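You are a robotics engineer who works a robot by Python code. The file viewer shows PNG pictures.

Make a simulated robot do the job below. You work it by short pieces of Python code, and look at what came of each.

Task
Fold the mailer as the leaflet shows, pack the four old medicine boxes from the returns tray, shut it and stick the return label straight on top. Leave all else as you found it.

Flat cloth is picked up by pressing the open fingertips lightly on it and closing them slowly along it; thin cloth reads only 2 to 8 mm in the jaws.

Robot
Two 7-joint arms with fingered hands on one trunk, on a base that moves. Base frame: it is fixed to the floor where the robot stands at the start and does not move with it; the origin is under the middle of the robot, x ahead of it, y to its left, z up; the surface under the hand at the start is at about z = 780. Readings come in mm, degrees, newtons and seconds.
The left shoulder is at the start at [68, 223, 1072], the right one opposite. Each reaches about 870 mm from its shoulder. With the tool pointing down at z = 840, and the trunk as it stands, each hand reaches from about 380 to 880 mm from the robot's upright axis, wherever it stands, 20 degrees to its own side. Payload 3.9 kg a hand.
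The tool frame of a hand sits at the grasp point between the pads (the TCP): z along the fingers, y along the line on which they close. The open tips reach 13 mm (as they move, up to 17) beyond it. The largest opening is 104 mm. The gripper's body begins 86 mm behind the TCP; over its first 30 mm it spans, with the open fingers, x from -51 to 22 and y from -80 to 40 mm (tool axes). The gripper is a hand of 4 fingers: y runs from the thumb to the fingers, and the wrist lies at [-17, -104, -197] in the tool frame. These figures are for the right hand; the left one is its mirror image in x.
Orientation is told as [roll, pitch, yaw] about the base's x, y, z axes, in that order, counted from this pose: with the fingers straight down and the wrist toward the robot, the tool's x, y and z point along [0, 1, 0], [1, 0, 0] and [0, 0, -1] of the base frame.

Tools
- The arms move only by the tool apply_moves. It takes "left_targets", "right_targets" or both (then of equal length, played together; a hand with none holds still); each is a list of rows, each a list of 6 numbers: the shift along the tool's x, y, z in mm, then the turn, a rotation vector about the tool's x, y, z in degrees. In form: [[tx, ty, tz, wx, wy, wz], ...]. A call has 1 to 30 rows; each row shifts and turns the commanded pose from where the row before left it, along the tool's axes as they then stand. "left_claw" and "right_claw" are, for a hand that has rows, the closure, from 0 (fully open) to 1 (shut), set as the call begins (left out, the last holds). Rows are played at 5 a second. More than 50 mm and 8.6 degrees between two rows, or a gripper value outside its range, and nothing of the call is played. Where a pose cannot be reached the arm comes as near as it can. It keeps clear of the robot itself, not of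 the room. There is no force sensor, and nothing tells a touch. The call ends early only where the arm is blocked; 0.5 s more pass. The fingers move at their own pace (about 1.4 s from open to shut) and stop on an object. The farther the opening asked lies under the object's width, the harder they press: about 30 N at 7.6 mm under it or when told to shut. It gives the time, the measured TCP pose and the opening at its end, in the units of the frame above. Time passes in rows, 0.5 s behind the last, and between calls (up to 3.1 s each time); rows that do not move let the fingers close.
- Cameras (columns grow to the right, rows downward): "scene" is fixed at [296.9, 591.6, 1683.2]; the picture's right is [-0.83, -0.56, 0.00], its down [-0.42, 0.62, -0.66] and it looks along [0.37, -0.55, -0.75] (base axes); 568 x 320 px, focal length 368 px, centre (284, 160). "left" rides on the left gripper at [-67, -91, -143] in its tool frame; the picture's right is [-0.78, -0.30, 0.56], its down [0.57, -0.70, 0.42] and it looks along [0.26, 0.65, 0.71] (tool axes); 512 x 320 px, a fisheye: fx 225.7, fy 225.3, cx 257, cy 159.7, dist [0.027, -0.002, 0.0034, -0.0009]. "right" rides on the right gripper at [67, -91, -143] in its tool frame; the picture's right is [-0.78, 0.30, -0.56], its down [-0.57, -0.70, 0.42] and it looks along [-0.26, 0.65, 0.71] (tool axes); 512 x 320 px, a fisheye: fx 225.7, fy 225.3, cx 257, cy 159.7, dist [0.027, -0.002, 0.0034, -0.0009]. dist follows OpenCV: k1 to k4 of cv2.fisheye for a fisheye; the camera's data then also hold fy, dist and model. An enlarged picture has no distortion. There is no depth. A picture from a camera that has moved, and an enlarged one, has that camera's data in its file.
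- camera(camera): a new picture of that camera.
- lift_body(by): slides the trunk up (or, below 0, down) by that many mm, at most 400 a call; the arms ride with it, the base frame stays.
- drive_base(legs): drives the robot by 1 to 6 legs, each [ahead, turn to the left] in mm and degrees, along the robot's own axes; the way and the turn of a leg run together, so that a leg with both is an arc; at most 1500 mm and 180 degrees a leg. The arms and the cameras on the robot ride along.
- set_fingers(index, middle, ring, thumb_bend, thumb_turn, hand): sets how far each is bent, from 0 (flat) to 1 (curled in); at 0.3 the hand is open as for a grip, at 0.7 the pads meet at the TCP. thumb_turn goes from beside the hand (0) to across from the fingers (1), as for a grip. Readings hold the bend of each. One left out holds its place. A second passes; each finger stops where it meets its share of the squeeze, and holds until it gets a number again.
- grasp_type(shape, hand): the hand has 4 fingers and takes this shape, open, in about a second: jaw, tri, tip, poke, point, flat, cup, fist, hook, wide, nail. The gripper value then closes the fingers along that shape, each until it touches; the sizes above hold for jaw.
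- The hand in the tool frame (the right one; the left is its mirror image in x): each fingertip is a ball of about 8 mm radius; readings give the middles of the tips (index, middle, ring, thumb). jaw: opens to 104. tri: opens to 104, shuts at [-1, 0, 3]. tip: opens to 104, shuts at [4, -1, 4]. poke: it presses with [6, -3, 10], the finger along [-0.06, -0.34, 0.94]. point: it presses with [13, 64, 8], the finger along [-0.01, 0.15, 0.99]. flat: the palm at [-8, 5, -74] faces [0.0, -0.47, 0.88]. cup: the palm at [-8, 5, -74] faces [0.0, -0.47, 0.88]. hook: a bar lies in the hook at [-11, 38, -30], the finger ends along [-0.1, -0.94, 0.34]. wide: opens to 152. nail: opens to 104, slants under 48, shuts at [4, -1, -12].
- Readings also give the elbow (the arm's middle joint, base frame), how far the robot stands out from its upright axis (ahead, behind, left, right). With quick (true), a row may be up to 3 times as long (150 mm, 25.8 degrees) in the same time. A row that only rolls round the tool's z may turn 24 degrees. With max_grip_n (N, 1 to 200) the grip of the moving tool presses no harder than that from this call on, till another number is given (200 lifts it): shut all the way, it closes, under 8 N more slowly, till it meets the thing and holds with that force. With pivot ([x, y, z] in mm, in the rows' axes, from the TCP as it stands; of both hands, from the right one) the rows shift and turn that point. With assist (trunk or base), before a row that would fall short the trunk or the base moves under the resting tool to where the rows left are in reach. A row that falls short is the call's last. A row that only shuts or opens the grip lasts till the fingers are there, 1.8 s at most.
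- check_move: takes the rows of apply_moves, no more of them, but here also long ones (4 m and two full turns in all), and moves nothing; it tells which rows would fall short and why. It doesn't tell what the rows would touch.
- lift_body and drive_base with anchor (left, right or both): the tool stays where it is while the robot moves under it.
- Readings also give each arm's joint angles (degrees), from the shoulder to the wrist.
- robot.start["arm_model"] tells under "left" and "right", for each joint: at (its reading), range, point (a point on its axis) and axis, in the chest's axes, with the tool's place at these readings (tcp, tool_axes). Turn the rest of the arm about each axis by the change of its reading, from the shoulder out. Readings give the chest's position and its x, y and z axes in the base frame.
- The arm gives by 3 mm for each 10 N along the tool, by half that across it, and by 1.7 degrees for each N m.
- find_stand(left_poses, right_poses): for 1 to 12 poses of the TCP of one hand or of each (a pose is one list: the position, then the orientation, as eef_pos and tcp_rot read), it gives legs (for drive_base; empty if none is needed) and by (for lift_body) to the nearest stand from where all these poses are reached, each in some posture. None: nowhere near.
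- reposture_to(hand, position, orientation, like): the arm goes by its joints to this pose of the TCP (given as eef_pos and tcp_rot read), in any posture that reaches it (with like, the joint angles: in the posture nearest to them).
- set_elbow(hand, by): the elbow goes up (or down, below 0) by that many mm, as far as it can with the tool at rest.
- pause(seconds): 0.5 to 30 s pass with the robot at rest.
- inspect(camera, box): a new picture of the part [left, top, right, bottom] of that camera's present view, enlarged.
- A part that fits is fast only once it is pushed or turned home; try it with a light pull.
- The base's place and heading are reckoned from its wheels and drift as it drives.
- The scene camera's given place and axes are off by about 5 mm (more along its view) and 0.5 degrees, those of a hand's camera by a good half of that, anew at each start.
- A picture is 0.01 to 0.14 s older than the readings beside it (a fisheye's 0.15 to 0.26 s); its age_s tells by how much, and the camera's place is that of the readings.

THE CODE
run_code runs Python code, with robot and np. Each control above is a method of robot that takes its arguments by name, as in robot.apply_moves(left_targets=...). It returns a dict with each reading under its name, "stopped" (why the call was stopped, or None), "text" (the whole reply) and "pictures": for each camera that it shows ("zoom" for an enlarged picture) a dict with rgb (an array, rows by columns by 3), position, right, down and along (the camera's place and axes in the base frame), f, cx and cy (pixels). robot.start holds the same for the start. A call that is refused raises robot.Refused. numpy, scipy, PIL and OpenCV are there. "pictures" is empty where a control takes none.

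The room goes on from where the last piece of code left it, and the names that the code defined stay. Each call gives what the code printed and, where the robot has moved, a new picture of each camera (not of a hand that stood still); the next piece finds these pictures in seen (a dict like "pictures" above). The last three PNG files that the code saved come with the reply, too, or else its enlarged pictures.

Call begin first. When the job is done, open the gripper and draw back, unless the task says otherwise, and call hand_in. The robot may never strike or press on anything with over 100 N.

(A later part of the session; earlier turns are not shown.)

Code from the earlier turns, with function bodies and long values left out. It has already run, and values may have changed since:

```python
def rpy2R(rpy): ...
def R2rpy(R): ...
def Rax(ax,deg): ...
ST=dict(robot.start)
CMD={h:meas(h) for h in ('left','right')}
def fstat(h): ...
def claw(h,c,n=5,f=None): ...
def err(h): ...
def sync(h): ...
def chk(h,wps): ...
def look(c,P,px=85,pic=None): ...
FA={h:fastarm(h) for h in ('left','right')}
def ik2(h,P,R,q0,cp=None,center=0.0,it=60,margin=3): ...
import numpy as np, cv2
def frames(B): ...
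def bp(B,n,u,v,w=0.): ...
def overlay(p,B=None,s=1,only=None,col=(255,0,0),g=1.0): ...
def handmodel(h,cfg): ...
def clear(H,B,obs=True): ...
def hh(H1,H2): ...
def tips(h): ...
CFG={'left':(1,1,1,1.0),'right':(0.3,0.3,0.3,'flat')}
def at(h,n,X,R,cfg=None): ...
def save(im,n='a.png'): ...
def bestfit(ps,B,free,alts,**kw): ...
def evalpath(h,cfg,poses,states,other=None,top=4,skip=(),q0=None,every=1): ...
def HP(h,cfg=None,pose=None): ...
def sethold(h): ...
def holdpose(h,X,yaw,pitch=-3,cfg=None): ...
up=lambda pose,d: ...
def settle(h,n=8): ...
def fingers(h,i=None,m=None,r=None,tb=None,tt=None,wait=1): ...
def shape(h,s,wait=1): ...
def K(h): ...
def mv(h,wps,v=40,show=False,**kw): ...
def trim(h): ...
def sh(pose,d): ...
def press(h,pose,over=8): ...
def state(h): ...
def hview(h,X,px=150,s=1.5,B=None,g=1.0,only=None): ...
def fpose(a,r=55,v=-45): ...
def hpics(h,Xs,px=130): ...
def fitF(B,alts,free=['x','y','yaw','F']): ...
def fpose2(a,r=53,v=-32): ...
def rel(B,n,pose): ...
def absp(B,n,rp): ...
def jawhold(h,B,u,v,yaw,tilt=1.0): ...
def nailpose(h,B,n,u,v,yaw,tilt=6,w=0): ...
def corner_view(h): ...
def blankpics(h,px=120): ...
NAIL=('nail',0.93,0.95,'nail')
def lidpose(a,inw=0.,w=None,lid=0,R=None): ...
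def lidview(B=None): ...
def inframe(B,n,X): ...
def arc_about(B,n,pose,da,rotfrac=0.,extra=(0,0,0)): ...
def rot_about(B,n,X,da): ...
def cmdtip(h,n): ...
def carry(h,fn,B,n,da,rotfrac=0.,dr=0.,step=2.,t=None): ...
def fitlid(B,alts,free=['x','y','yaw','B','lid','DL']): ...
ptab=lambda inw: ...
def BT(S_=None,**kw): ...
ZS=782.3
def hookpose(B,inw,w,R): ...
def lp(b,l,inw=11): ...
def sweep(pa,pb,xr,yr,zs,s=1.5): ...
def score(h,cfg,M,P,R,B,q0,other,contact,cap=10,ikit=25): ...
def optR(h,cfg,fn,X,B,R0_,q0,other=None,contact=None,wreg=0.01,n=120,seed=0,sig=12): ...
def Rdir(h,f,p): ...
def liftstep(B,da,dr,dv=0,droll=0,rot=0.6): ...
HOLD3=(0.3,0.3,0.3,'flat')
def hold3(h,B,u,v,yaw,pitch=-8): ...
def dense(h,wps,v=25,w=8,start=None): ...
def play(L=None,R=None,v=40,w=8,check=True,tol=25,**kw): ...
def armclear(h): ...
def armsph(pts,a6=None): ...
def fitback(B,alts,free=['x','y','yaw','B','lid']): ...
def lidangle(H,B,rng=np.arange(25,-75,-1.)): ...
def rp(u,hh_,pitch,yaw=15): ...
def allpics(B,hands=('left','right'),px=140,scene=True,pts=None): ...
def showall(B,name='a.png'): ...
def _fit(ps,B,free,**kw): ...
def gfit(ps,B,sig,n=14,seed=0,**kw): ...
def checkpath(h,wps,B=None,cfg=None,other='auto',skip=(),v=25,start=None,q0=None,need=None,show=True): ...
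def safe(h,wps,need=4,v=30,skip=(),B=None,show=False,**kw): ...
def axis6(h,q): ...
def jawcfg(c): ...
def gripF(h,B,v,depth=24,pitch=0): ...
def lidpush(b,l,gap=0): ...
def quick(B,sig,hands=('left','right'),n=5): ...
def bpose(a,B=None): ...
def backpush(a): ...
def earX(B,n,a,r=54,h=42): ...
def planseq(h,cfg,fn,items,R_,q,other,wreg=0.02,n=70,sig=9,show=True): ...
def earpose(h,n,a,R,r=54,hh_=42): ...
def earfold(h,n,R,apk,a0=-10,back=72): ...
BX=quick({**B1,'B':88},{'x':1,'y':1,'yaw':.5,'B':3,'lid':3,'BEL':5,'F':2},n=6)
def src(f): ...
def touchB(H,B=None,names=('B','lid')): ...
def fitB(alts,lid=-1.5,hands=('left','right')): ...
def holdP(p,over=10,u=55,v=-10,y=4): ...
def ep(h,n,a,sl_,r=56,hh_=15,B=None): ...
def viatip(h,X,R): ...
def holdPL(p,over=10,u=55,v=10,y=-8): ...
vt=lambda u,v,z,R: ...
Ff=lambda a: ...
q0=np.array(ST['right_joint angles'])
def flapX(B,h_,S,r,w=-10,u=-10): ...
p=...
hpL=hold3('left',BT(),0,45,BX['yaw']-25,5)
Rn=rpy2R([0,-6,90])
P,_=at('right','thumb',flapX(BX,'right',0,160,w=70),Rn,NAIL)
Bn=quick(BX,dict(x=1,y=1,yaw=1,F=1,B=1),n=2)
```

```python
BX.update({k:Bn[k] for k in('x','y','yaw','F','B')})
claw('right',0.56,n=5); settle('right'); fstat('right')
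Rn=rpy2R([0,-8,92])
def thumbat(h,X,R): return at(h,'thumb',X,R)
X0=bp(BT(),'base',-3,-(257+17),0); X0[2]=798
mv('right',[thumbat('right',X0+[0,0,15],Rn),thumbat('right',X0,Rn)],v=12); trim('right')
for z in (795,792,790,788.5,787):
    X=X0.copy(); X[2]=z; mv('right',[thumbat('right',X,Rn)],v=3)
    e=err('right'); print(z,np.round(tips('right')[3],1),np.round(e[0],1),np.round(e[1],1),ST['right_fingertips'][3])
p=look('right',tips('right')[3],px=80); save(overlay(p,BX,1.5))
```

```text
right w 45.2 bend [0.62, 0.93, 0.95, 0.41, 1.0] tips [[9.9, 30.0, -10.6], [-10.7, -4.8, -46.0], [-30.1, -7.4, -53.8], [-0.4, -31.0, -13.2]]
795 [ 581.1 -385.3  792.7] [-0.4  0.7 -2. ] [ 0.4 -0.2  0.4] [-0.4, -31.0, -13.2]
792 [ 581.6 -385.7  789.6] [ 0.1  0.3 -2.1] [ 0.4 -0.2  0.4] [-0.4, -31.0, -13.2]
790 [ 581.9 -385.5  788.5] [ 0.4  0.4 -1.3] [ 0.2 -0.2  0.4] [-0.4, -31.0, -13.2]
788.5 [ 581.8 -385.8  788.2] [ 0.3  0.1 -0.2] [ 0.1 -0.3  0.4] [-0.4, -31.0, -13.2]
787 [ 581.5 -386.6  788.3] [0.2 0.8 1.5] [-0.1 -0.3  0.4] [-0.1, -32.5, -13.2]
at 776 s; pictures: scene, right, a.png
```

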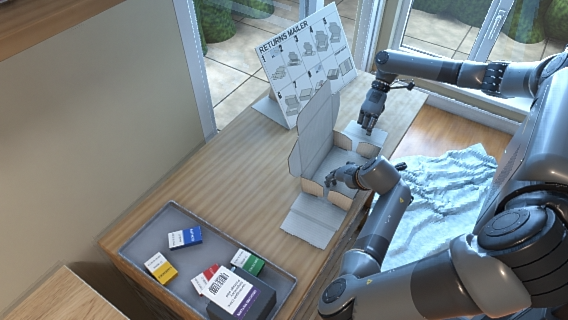

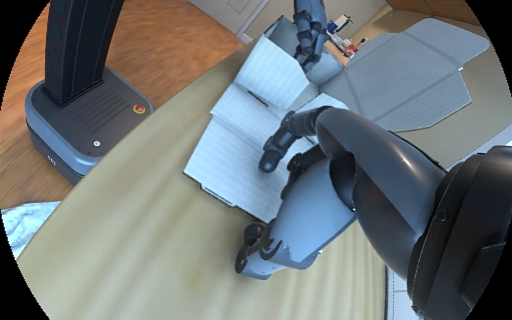

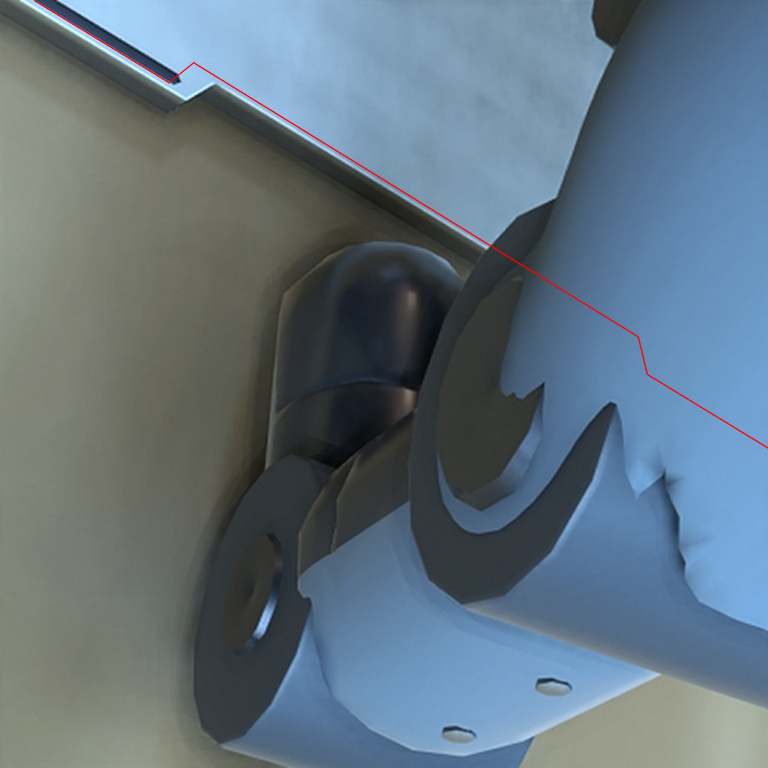

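```python
tR=np.array([-0.4,-31.0,-13.2])
def tpose(X,R=None):
    R=Rn if R is None else R; return np.array(X,float)-R@tR,R
def Xv(v,z,u=-3): X=bp(BT(),'base',u,v,0); X[2]=z; return X
mv('right',[tpose(Xv(-274,789.2))],v=3)
ims=[]
for v in (-268,-264,-261,-258.5):
    mv('right',[tpose(Xv(v,789.2))],v=2)
    e=err('right'); print(v,np.round(inframe(BT(),'base',tips('right')[3]),1),np.round(e[0],1),np.round(e[1],1),ST['right_fingertips'][3])
    p=look('right',bp(BX,'IR',-25,-257),px=70); ims.append(overlay(p,BX,0.75))
save(np.hstack(ims))
```

```text
-268 [  -5.4 -269.9    6.1] [-1.5 -1.  -0.5] [-0.1 -0.3  0.4] [0.6, -32.0, -13.0]
-264 [  -3.5 -264.5    6.2] [-0.8 -0.5 -0.4] [ 0.2 -0.2  0.4] [-0.6, -31.0, -13.1]
-261 [  -4.6 -261.8    5.2] [-0.9 -0.2 -0.9] [ 0.  -0.2  0.4] [0.5, -31.8, -12.5]
-258.5 [  -4.5 -260.8    6.2] [-0.6 -1.7  0.1] [-0.1 -0.2  0.3] [0.5, -31.8, -12.5]
at 780 s; pictures: scene, right, left, a.png
```

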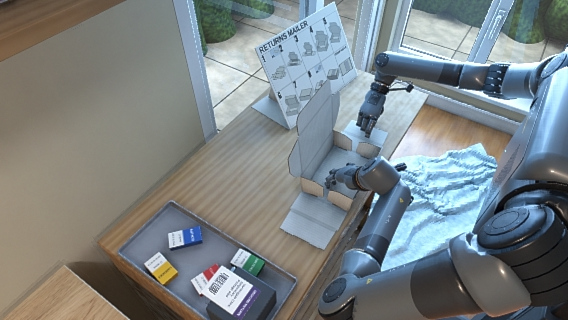

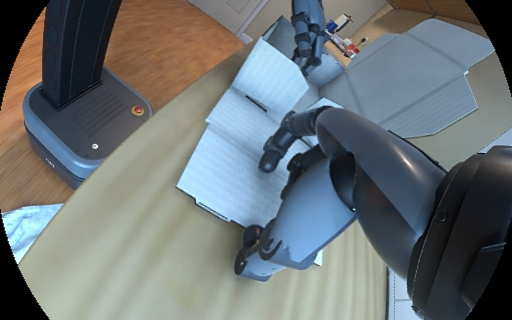

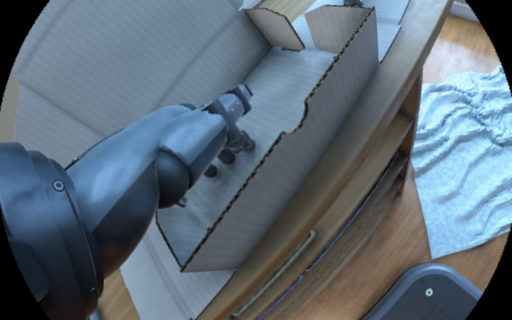

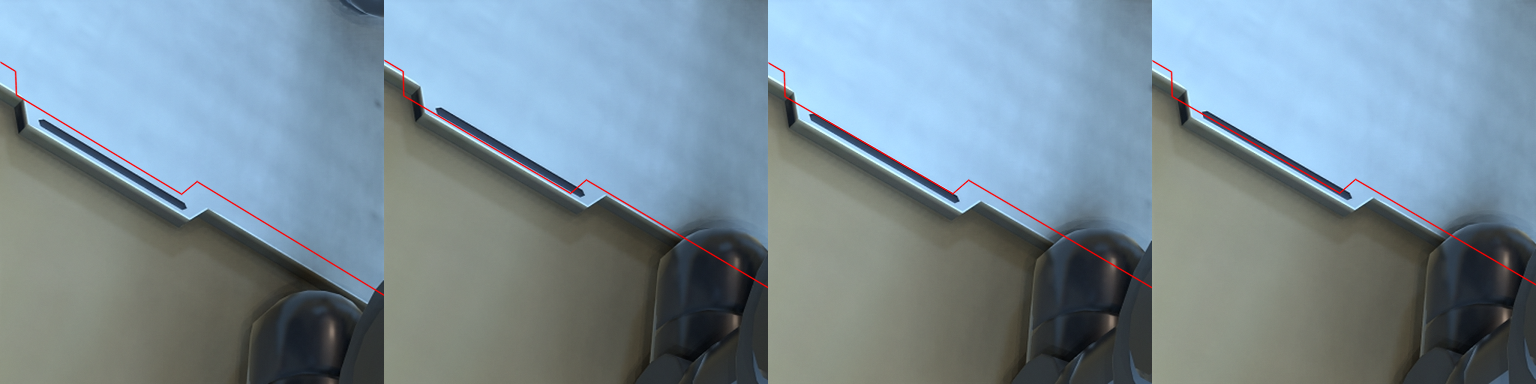

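```python
def arcX(S,r,w,u=-3): return bp(BT(SR=S),'SR',u,-(115.5+r),w)
# now: r=143 , w=6.9
ims=[]
for S,r in ((1.5,142.3),(3,141.8),(5,141.3),(8,141)):
    mv('right',[tpose(arcX(S,r,6.9))],v=2)
    e=err('right'); print(S,np.round(inframe(BT(),'base',tips('right')[3]),1),np.round(e[0],1),np.round(e[1],1),ST['right_fingertips'][3])
    p=look('right',bp({**BX,'SR':S},'IR',-25,-257),px=90); ims.append(overlay(p,{**BX,'SR':S},0.75))
save(np.hstack(ims))
```

```text
1.5 [  -4.9 -261.7    6.3] [-1.4 -2.3 -3.7] [ 0.  -0.2  0.4] [0.1, -33.1, -12.8]
3 [  -4.8 -262.8   11.4] [-0.9 -5.3 -2.5] [-0.1 -0.3 -0. ] [0.0, -32.0, -12.8]
5 [  -5.2 -259.7   18. ] [ 0.2 -4.4 -0.9] [ 0.1 -0.2  0.2] [1.7, -30.8, -13.0]
8 [  -5.1 -259.6   24.6] [-0.4 -4.9 -1.8] [ 0.1 -0.1  0.2] [1.0, -31.7, -13.3]
at 784 s; pictures: scene, right, a.png
```

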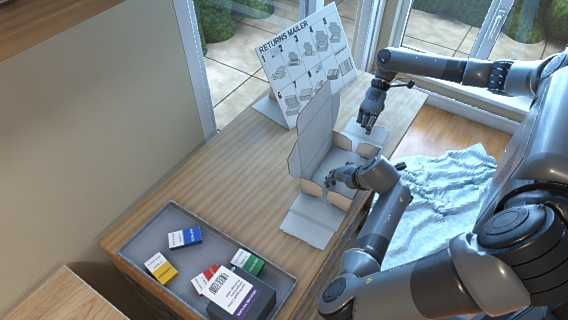

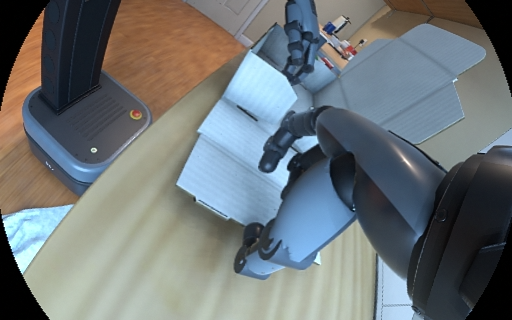

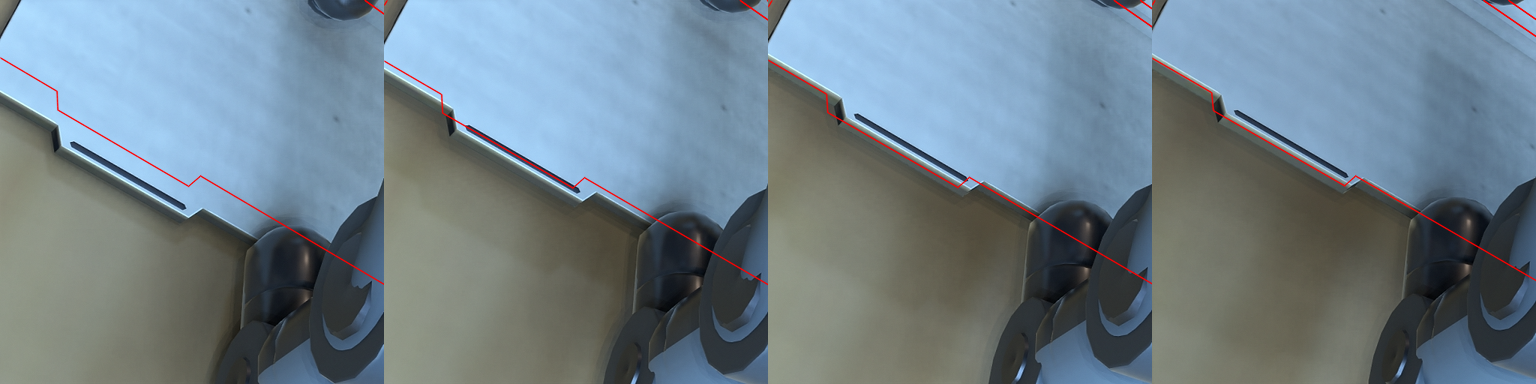

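```python
axR=-frames(BT())['base'][0][:,0]
def npose(S,r=141.3,w=6.9,lag=0): return tpose(arcX(S,r,w),Rax(axR,max(S-8-lag,0))@Rn)
print(R2rpy(npose(35)[1]).round())
w=[npose(S) for S in np.arange(10,36,2.5)]
checkpath('right',w,B=BT(),v=10)
mv('right',w,v=5,w=3,show=True); fstat('right')
Bn=quick({**BX,'SR':35},dict(x=1,y=1,yaw=1,SR=3,RR=3),n=4); showall(Bn)
print(np.round(inframe(BT(Bn),'IR',tips('right')[3]),1))
```

```text
[-1. 19. 92.]
right path: ik 0.0 margin 32 j2 68 hh 120 | thumb/IR 22@0 thumb/table 25@0 index/FER 26@10 index/IR 28@0 index/RR 28@0 of 10
right at [ 576.6 -313.7  843.9] [-1.6 18.6 91.9] err [-0.4  0.1 -2.3] [ 0.4 -0.6  0.2] q [ 17.  60. -29. 103.  76. -78. -64.]
right w 45.0 bend [0.62, 0.93, 0.95, 0.4, 1.0] tips [[9.9, 30.0, -10.6], [-10.7, -4.8, -46.0], [-30.1, -7.4, -53.8], [1.0, -31.7, -13.3]]
fit {'x': 564.76, 'y': -109.16, 'yaw': 3.83, 'SR': 19.38, 'RR': -1.0} med res 0.81 {'T': 53, 'BER': 63, 'SR': 15, 'IR': 10, 'DR': 30, 'FEL': 68, 'BEL': 64, 'SL': 15, 'DL': 54, 'FER': 68, 'base': 87, 'IL': 58, 'F': 97}
[  -4.1 -251.7   42.4]
at 787 s; pictures: scene, right, a.png
```

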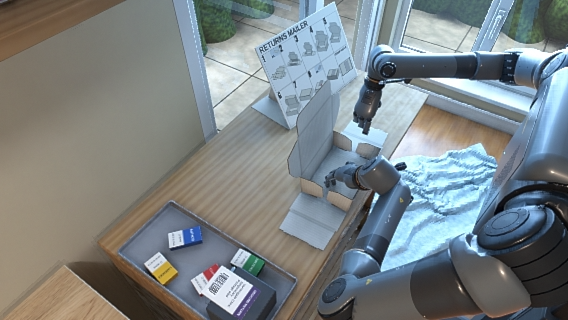

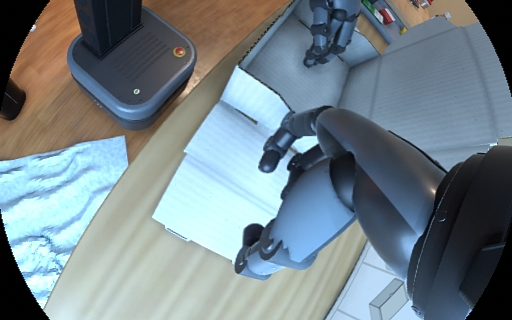

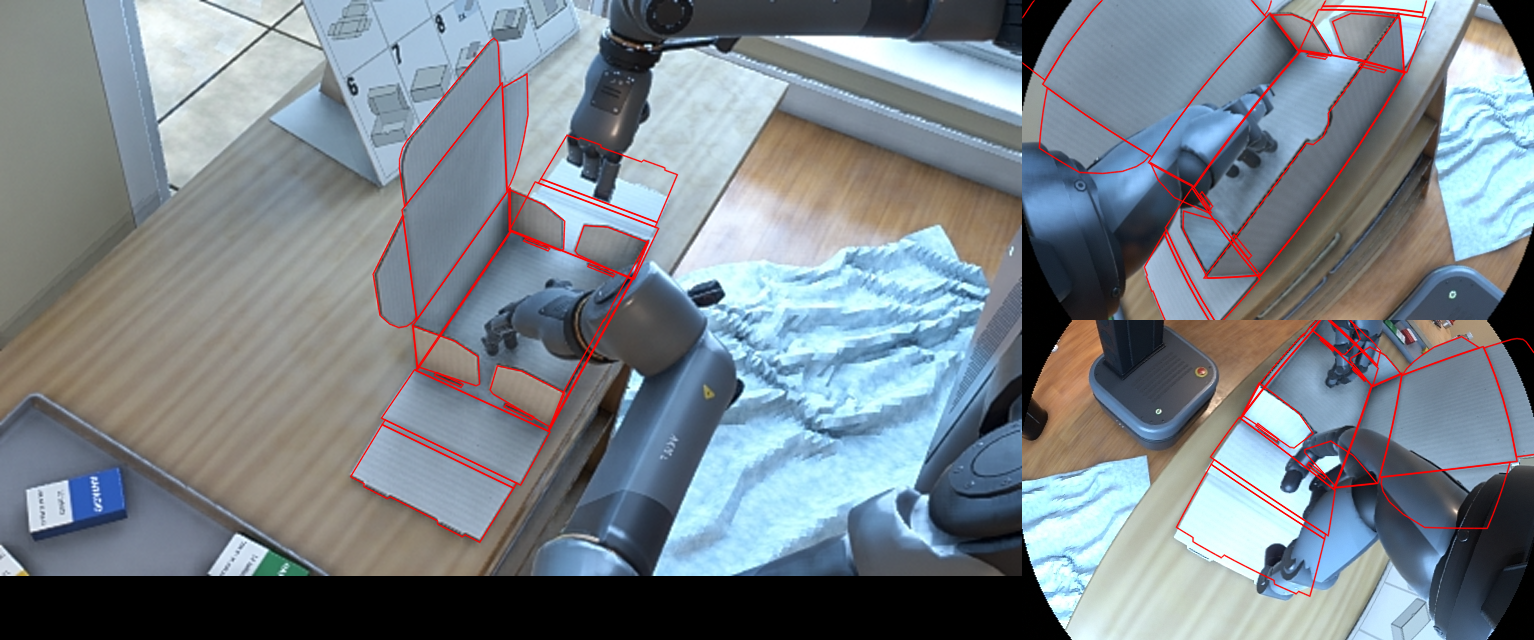

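```python
b0={**BX,'y':-109.2,'yaw':3.83,'x':564.8,'SR':5}
ps=allpics(b0,pts=[bp(b0,'base',0,109),bp(b0,'base',0,-109),bp(b0,'F',-140,60),bp(b0,'IR',-40,-240),bp(b0,'SR',-60,-170)])
Bn=bestfit(ps,b0,['x','y','yaw','SR','RR'],[{'SR':s,'RR':r} for s in (0,3,6,9,12) for r in (0,5)],rng=8)
showall(Bn); print(np.round(tips('left'),1),err('left'))
```

```text
fit {'x': 565.5, 'y': -109.85, 'yaw': 3.96, 'SR': 3.52, 'RR': -5.99} med res 0.74 {'T': 41, 'BER': 61, 'SR': 28, 'IR': 94, 'DR': 29, 'F': 68, 'FEL': 44, 'BEL': 51, 'SL': 15, 'DL': 31, 'FER': 65, 'base': 63, 'IL': 43}
[[ 556.   -88.9  795.9]
 [ 564.6  -68.5  792.3]
 [ 574.2  -45.2  796.4]
 [ 547.4 -113.1  847.7]] (array([ 2.4, -0. , 10.5]), array([-0.6, -2.1,  0.2]))
at 787 s; pictures: a.png
```

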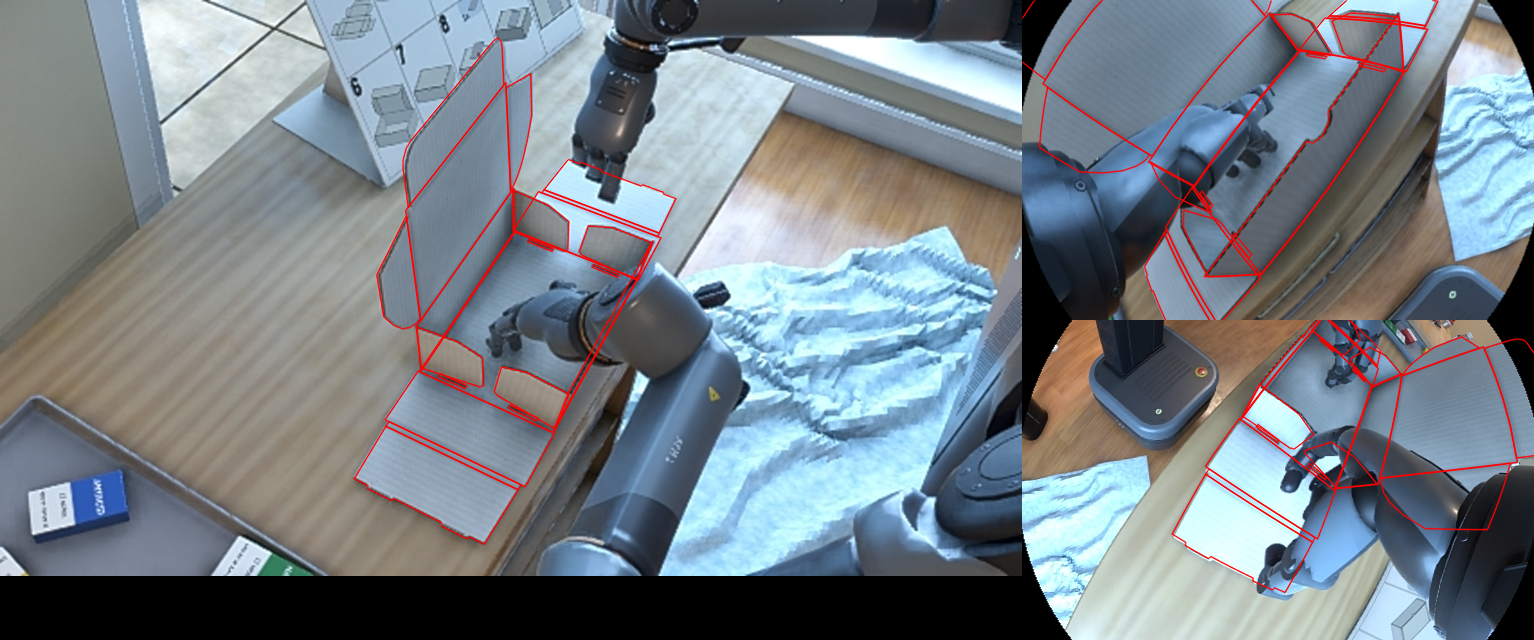

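```python
BX.update({k:Bn[k] for k in('x','y','yaw')})
mv('left',[up(hpL,-13)],v=4,show=True); print(np.round(tips('left')[:3,2],1))
mv('right',[tpose(Xv(-262,860),Rax(axR,10)@Rn),tpose(Xv(-278,815)),tpose(Xv(-276,797))],v=15); trim('right')
p=look('right',bp(BX,'IR',-25,-257),px=110)
mv('right',[tpose(Xv(-276,792))],v=3)
for z in (790.5,789.2):
    mv('right',[tpose(Xv(-276,z))],v=3); e=err('right'); print(z,np.round(tips('right')[3],1),np.round(e[0],1),np.round(e[1],1),ST['right_fingertips'][3])
p2=look('right',bp(BX,'IR',-25,-257),px=110)
save(np.hstack([overlay(p,BX,1.2),overlay(p2,BX,1.2)]))
```

```text
left at [505.6 -57.6 797.3] [ -3.3   2.5 -20.7] err [ 2.  -0.1 10.4] [-0.7 -2.4 -0. ] q [ 34.  29. -81. 107.   4. -67.  76.]
[792.2 791.7 792.7]
790.5 [ 579.8 -386.3  791.6] [-0.5 -0.1  1.3] [0.3 0.1 0.2] [1.0, -31.7, -13.3]
789.2 [ 579.4 -385.7  790. ] [-0.8  0.5  1. ] [0.3 0.1 0.1] [1.0, -31.7, -13.3]
at 794 s; pictures: scene, right, a.png
```

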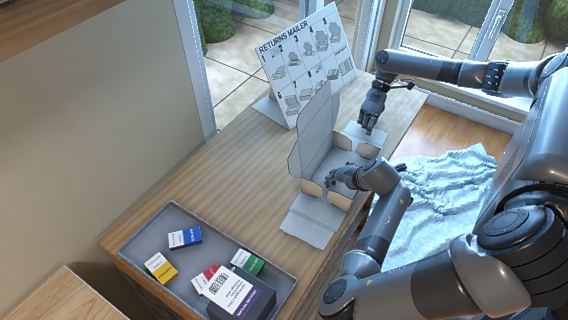

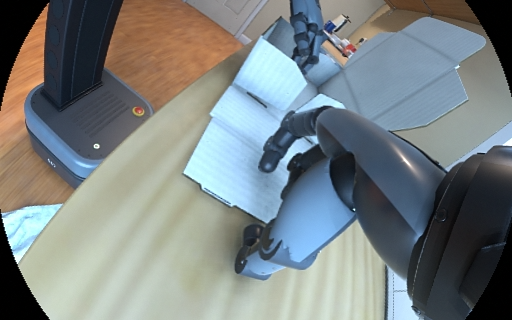

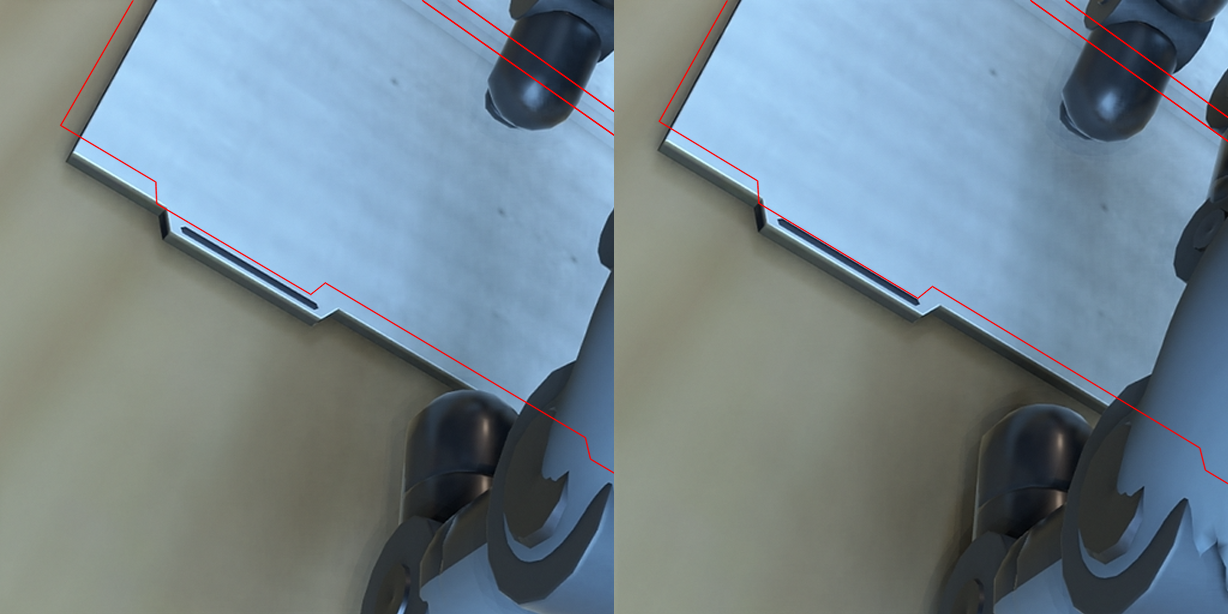

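```python
tR=np.array([1.0,-31.7,-13.3])
for z in (787.8,786.6):
    mv('right',[tpose(Xv(-276,z))],v=3); e=err('right'); print(z,np.round(tips('right')[3],1),np.round(e[0],1),np.round(e[1],1),ST['right_fingertips'][3])
for v in (-270,-266,-263,-260):
    mv('right',[tpose(Xv(v,786.6))],v=2)
    e=err('right'); print(v,np.round(inframe(BT(),'base',tips('right')[3]),1),np.round(e[0],1),np.round(e[1],1),ST['right_fingertips'][3])
p=look('right',bp(BX,'IR',-25,-257),px=90); save(overlay(p,BX,1.2))
```

```text
787.8 [ 580.1 -385.   789.7] [-1.5  0.4  2.1] [0.3 0.1 0. ] [1.0, -31.7, -13.3]
786.6 [ 580.8 -385.   788.4] [-1.4 -0.4  1.9] [0.2 0.1 0. ] [0.4, -30.9, -13.2]
-270 [  -2.4 -270.6    6.9] [-0.4 -0.3  3.3] [-0.1 -0.  -0. ] [0.0, -32.1, -12.6]
-266 [  -3.2 -266.7    4.9] [-0.6 -0.1  1.3] [-0.1  0.1  0. ] [0.6, -32.4, -12.7]
-263 [  -4.  -263.2    5. ] [-1.6 -0.1  1.9] [-0.1 -0.  -0. ] [0.4, -32.0, -12.1]
-260 [  -2.  -262.3    5.5] [ 0.5 -2.1  2.3] [-0.3 -0.   0.1] [0.4, -32.0, -12.1]
at 799 s; pictures: scene, right, a.png
```

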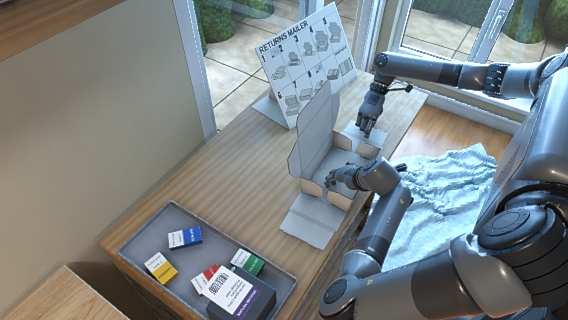

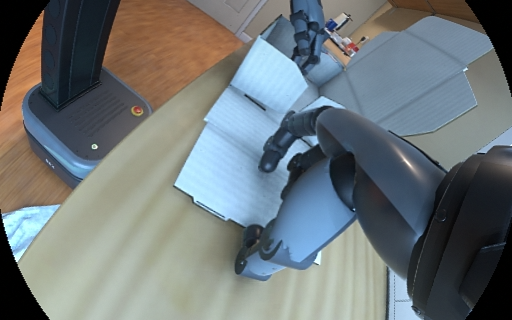

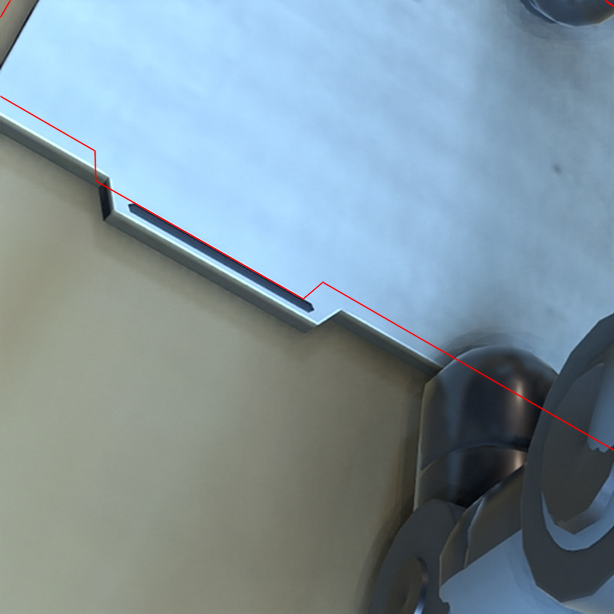

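```python
tN=tR+[0,4.5,8.2]
N0=inframe(BT(),'SR',CMD['right'][0]+CMD['right'][1]@tN); print(N0)
def npose(S,bias,pitch,dw=0):
    R=Rax(axR,pitch+8)@Rn; X=bp(BT(SR=S),'SR',N0[0],N0[1]+bias,N0[2]+dw); return X-R@tN,R
ims=[]
for seq in ([(0.3,1,-8),(1.5,1.5,-8),(3,2,-11)],[(4.5,2,-15),(6,2.2,-20),(8,2.4,-26)],[(10,2.6,-31),(12,2.8,-35)]):
    mv('right',[npose(*s) for s in seq],v=2.5,w=1.5); S=seq[-1][0]
    e=err('right'); print(S,np.round(inframe(BT(SR=S),'SR',tips('right')[3]),1),np.round(e[0],1),np.round(e[1],1),ST['right_fingertips'][3])
    p=look('right',bp({**BX,'SR':S},'IR',-25,-257),px=100); ims.append(overlay(p,{**BX,'SR':S},1.0))
save(np.hstack(ims))
```

```text
[  -2.8 -254.4   -3.2]
3 [  -2.4 -262.5    2.8] [ 0.2 -4.1  0.3] [-0.2  0.3 -0. ] [0.4, -31.6, -12.1]
8 [  -3.6 -262.8   -0.5] [-0.6 -2.8  0.1] [ 0.   0.3 -0.2] [0.7, -32.2, -12.1]
12 [  -2.8 -263.8   -0.9] [ 0.4 -3.6  0.5] [-0.3  0.   0.1] [1.0, -31.3, -12.9]
at 805 s; pictures: scene, right, a.png
```

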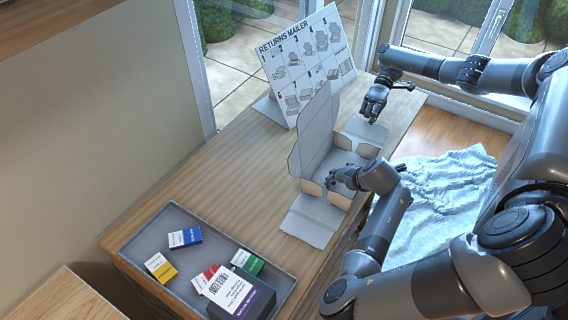

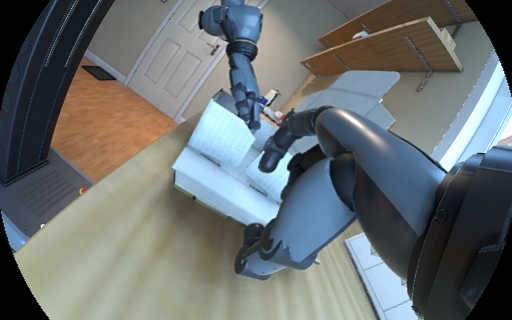

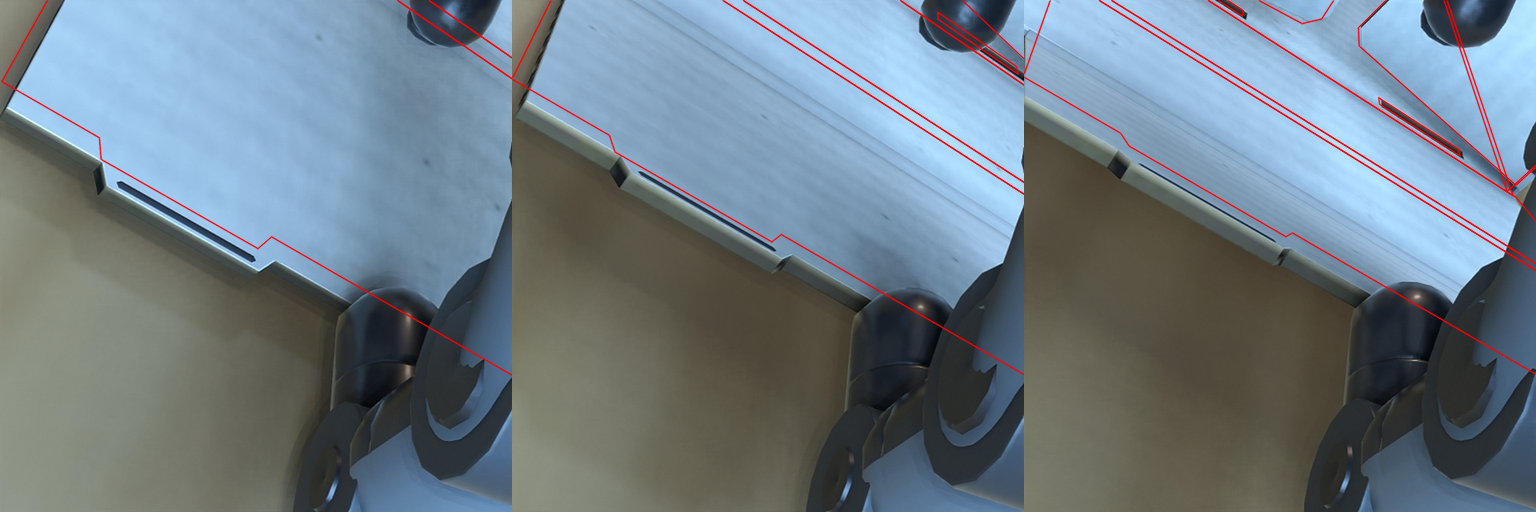

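```python
def fitflap(B,side,alts,free=None,hands=('left','right'),show=True):
    s,r,i=('SR','RR','IR') if side=='R' else ('SL','RL','IL'); sg=-1 if side=='R' else 1
    b0={**B,s:alts[0][0],r:alts[0][1]/2,i:alts[0][1]/2}
    ps=allpics(b0,hands=hands,pts=[bp(b0,'base',0,109),bp(b0,'base',0,-109),bp(b0,'F',-140,0),bp(b0,i,-50,sg*240),bp(b0,s,-60,sg*170),bp(b0,i,50,sg*240),bp(b0,s,60,sg*170)])
    best=None
    for a,b in alts:
        try: t=_fit(ps,{**B,s:a,r:b/2,i:b/2},free or ['x','y','yaw',s,i],rng=8)
        except Exception: continue
        if best is None or t[0]>best[0]: best=t
    b=best[1]; print(best[2].strip(),'bend %.1f'%(b[r]+b[i])); return b
Bn=fitflap(BX,'R',[(4,16),(6,12),(8,8),(2,20)])
ims=[]
for seq in ([(15,3.5,-37),(18,4.2,-38)],[(21,5,-38),(24,6,-38)]):
    mv('right',[npose(*s) for s in seq],v=3,w=1.5); S=seq[-1][0]
    e=err('right'); print(S,np.round(inframe(BT(SR=S),'SR',tips('right')[3]),1),np.round(e[0],1),np.round(e[1],1),ST['right_fingertips'][3])
    p=look('right',bp({**BX,'SR':S},'IR',-25,-257),px=100); ims.append(overlay(p,{**BX,'SR':S},1.0))
Bn=fitflap(BX,'R',[(12,24),(8,32),(16,16),(20,8),(4,40)]); showall(Bn)
print(np.round(inframe(BT(Bn),'IR',tips('right')[3]),1))
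save(np.hstack(ims),'b.png')
```

```text
fit {'x': 565.54, 'y': -109.92, 'yaw': 3.93, 'SR': 3.6, 'IR': 8.52} med res 0.60 {'T': 41, 'BER': 92, 'SR': 40, 'IR': 100, 'DR': 29, 'F': 66, 'FEL': 38, 'BEL': 49, 'SL': 16, 'DL': 29, 'FER': 72, 'base': 87, 'IL': 42} bend 16.5
18 [  -1.7 -261.7   -2.6] [-0.3 -2.1  0.8] [-0.4  0.1  0.3] [-0.6, -32.0, -12.9]
24 [  -4.4 -256.4   -1.7] [-1.9  0.7  0.4] [0.1 0.5 0.5] [0.8, -30.5, -13.1]
fit {'x': 565.1, 'y': -109.48, 'yaw': 3.73, 'SR': 17.99, 'IR': 10.14} med res 0.80 {'T': 45, 'BER': 79, 'SR': 18, 'IR': 48, 'DR': 32, 'F': 64, 'FEL': 37, 'BEL': 49, 'SL': 16, 'DL': 29, 'FER': 54, 'base': 70, 'IL': 42} bend 14.1
[  -3.  -257.5   -3.9]
at 809 s; pictures: scene, right, a.png, b.png
```

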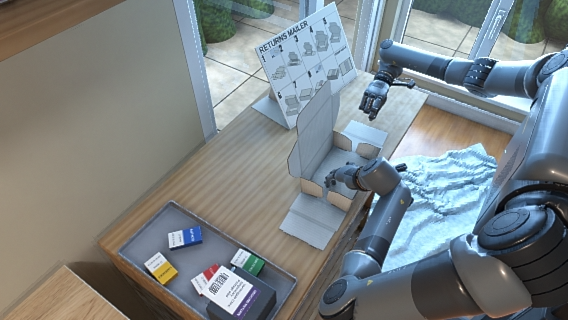

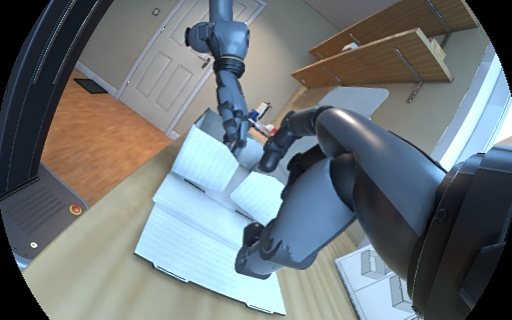

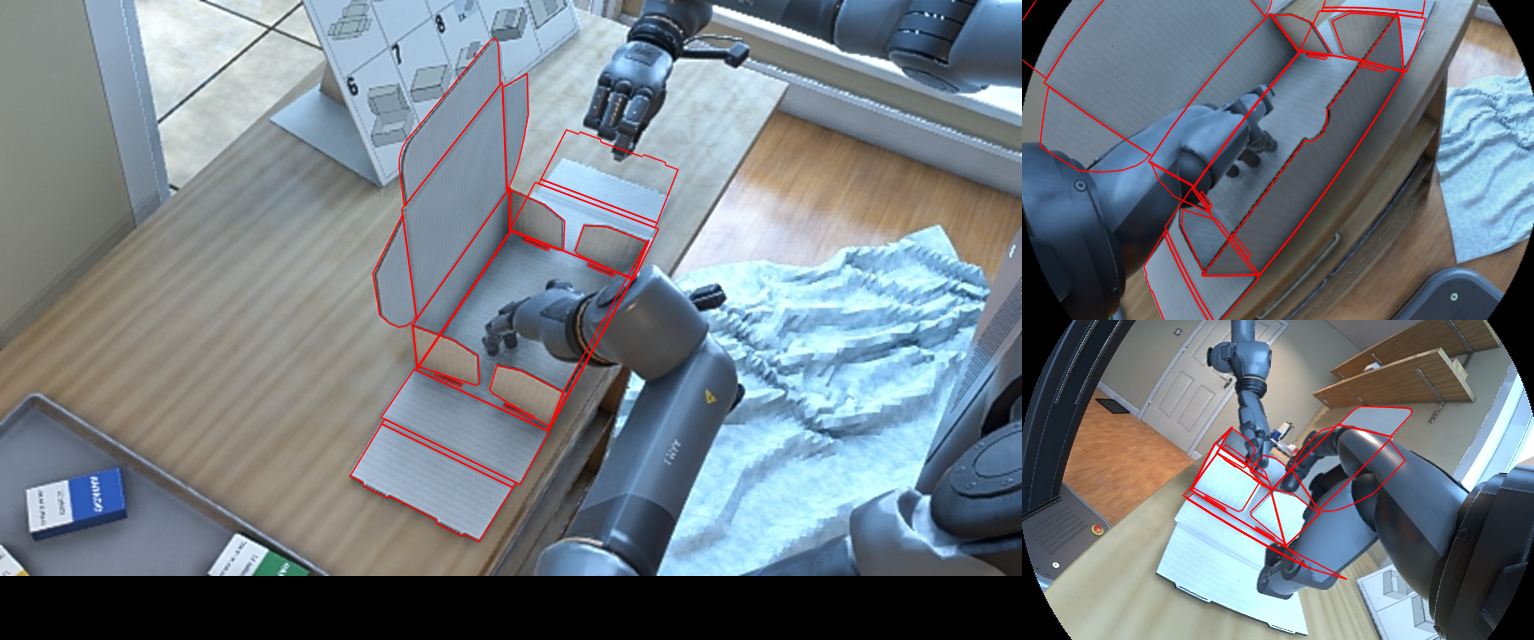

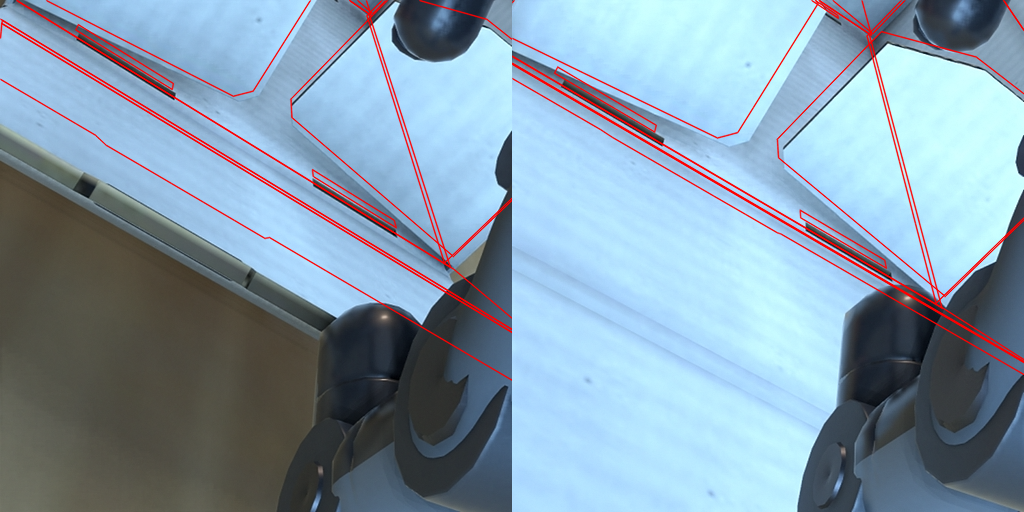

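```python
Bn=fitflap(BX,'R',[(0,8),(0,4),(0,12),(2,8),(1,16),(0,0)]); 
print(np.round(bp(BT(Bn),'IR',0,-257,-2)[2]-780,1))
mv('right',[tpose(Xv(-292,835),Rax(axR,-27)@Rn),tpose(Xv(-295,815),Rax(axR,-27)@Rn)],v=15)
Bn=fitflap(BX,'R',[(0,8),(0,4),(0,12),(2,8),(1,16),(0,0)]); 
print(np.round(bp(BT(Bn),'IR',0,-257,-2)[2]-780,1))
p=look('right',bp(Bn,'IR',-25,-247),px=120); save(overlay(p,Bn,1.5))
```

```text
fit {'x': 566.89, 'y': -110.6, 'yaw': 4.44, 'SR': 0.07, 'IR': -2.25} med res 0.82 {'T': 29, 'BER': 80, 'SR': 48, 'IR': 137, 'DR': 11, 'F': 65, 'FEL': 31, 'BEL': 46, 'SL': 14, 'DL': 29, 'FER': 88, 'base': 84, 'IL': 42} bend -0.2
0.4
Traceback (most recent call last):
  File "code151", line 3, in <module>
    mv('right',[tpose(Xv(-292,835),Rax(axR,-27)@Rn),tpose(Xv(-295,815),Rax(axR,-27)@Rn)],v=15)
    ~~^^^^^^^^^^^^^^^^^^^^^^^^^^^^^^^^^^^^^^^^^^^^^^^^^^^^^^^^^^^^^^^^^^^^^^^^^^^^^^^^^^^^^^^^
  File "code34", line 3, in mv
    def mv(h,wps,v=40,show=False,**kw): return play(**{K(h):wps},v=v,show=show,**kw)
                                               ~~~~^^^^^^^^^^^^^^^^^^^^^^^^^^^^^^^^^
  File "code74", line 12, in play
    if not t.startswith('every'): raise RuntimeError('would fall short: '+t[:500])
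                                  ^^^^^^^^^^^^^^^^^^^^^^^^^^^^^^^^^^^^^^^^^^^^^^^^
RuntimeError: would fall short: right hand would fall short: row 2 (row 2: joint 6 at its end (1 is at the shoulder); short by 21.0 mm and 0.0 degrees; the last pose is in reach with the trunk moved by -150.0 mm; with assist the robot looks for a place from which the rows are in reach)
right fingertips at the last pose, as now bent (base frame): [[572.0, -353.0, 849.0], [595.0, -400.0, 857.0], [615.0, -406.0, 862.0], [582.0, -403.0, 815.0]]
at 809 s; pictures: scene, 2036_zoom.png, 2037_zoom.png, 2038_zoom.png
```

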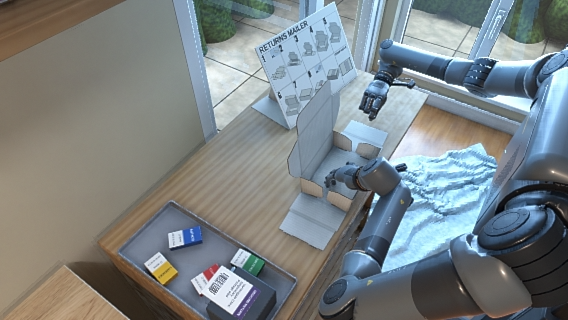

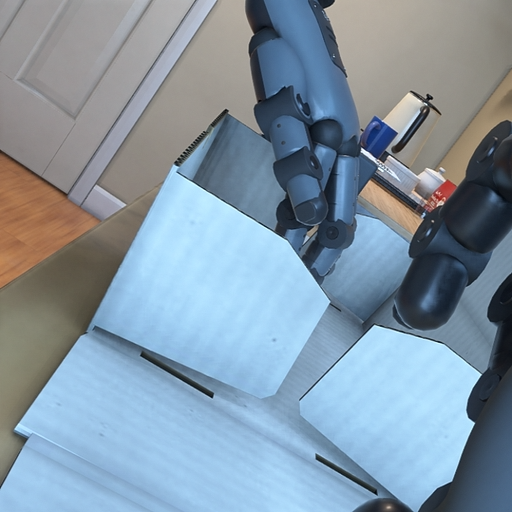

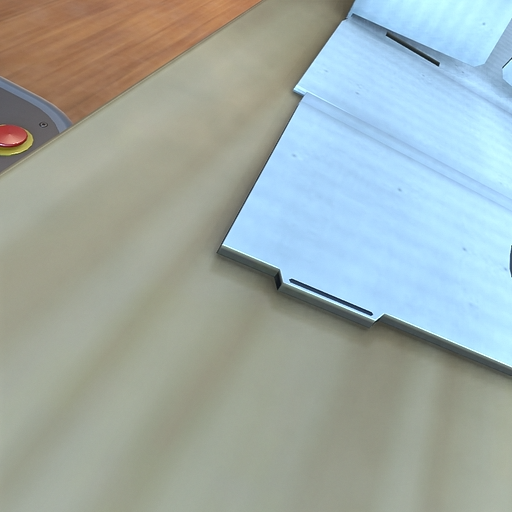

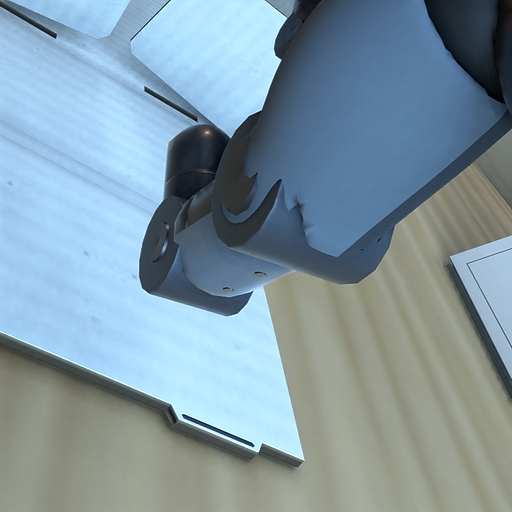

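```python
mv('right',[tpose(Xv(-270,840),Rax(axR,-12)@Rn),tpose(Xv(-278,815)),tpose(Xv(-276,797))],v=15); trim('right')
for z in (792,790,788.5,787.2):
    mv('right',[tpose(Xv(-276,z))],v=3); e=err('right'); zt=tips('right')[3][2]; print(z,np.round(tips('right')[3],1),np.round(e[0],1),np.round(e[1],1),ST['right_fingertips'][3])
    zc=z
    if zt<788.6: break
zc-=1.0
for v in (-270,-266,-263,-260):
    mv('right',[tpose(Xv(v,zc))],v=2)
    e=err('right'); print(v,np.round(inframe(BT(),'base',tips('right')[3]),1),np.round(e[0],1),np.round(e[1],1),ST['right_fingertips'][3])
p=look('right',bp(BX,'IR',-25,-257),px=90); save(overlay(p,BX,1.0))
```

```text
792 [ 582.1 -384.1  791.3] [ 0.5  0.1 -0.5] [ 0.3  0.1 -0.2] [0.8, -30.5, -13.1]
790 [ 582.5 -384.2  789.9] [0.9 0.  0.1] [ 0.3  0.1 -0.2] [0.8, -30.5, -13.1]
788.5 [ 582.1 -383.6  788.4] [0.5 0.6 0.1] [ 0.2  0.1 -0.3] [0.8, -30.5, -13.1]
-270 [  -1.5 -270.5    6.2] [ 1.1 -0.2  0.8] [-0.1 -0.  -0.2] [0.5, -31.9, -13.5]
-266 [  -1.  -268.     5.9] [ 1.8 -1.6  0.5] [-0.2 -0.1 -0.2] [0.5, -31.9, -13.5]
-263 [  -3.3 -264.4    6.6] [-0.2 -0.8  1. ] [-0.1 -0.  -0.2] [0.9, -32.2, -13.8]
-260 [  -1.5 -263.1    7.4] [ 1.8 -2.5  1.5] [-0.6 -0.1 -0.3] [0.9, -32.2, -13.8]
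at 820 s; pictures: scene, right, a.png
```

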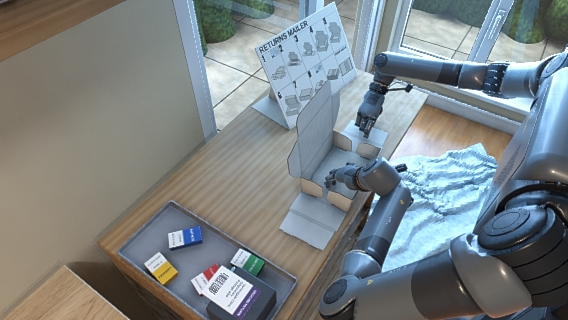

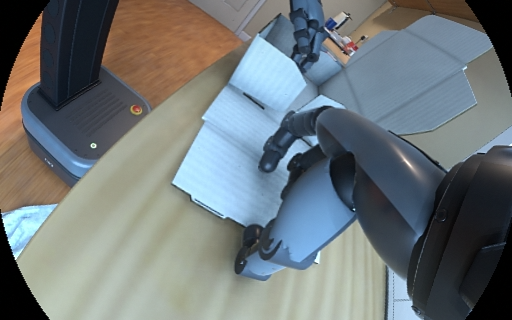

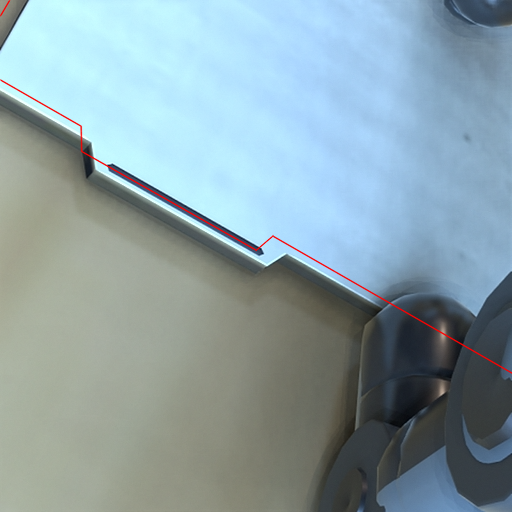

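```python
tR=np.array([0.8,-31.5,-13.3]); tN=tR+[0,4.5,8.2]
N0=inframe(BT(),'IR',CMD['right'][0]+CMD['right'][1]@tN); print(N0)
def npose2(ph,bias,pitch,S=0):
    R=Rax(axR,pitch+8)@Rn; X=bp(BT(SR=S,RR=ph/2,IR=ph/2),'IR',N0[0],N0[1]+bias,N0[2]); return X-R@tN,R
ims=[]
for seq in ([(0.6,0.8,-8),(3,1.2,-8),(6,1.5,-11),(10,1.5,-15),(15,1.7,-20)],[(20,1.8,-24),(25,2,-26),(30,2,-27)],[(35,2,-27),(40,2,-27)]):
    mv('right',[npose2(*s) for s in seq],v=3,w=2); ph=seq[-1][0]; Bq={**BX,'RR':ph/2,'IR':ph/2}
    e=err('right'); print(ph,np.round(inframe(BT(Bq),'IR',tips('right')[3]),1),np.round(e[0],1),np.round(e[1],1),ST['right_fingertips'][3])
    p=look('right',bp(Bq,'IR',-25,-257),px=110); ims.append(overlay(p,Bq,1.0))
save(np.hstack(ims))
```

```text
[  -2.6 -254.2   -2.3]
15 [  -2.  -263.4   -1. ] [ 1.5 -4.3 -1.7] [-0.4 -0.2 -0.3] [1.1, -30.6, -12.2]
30 [  -2.1 -266.4   -5.4] [ 1.4 -5.2 -1. ] [-0.8 -0.2 -0.5] [0.8, -32.4, -13.4]
40 [  -1.6 -265.2   -4.8] [ 0.7 -4.4  0.8] [-0.9 -0.2 -0.4] [-0.2, -31.0, -12.9]
at 826 s; pictures: scene, right, a.png
```

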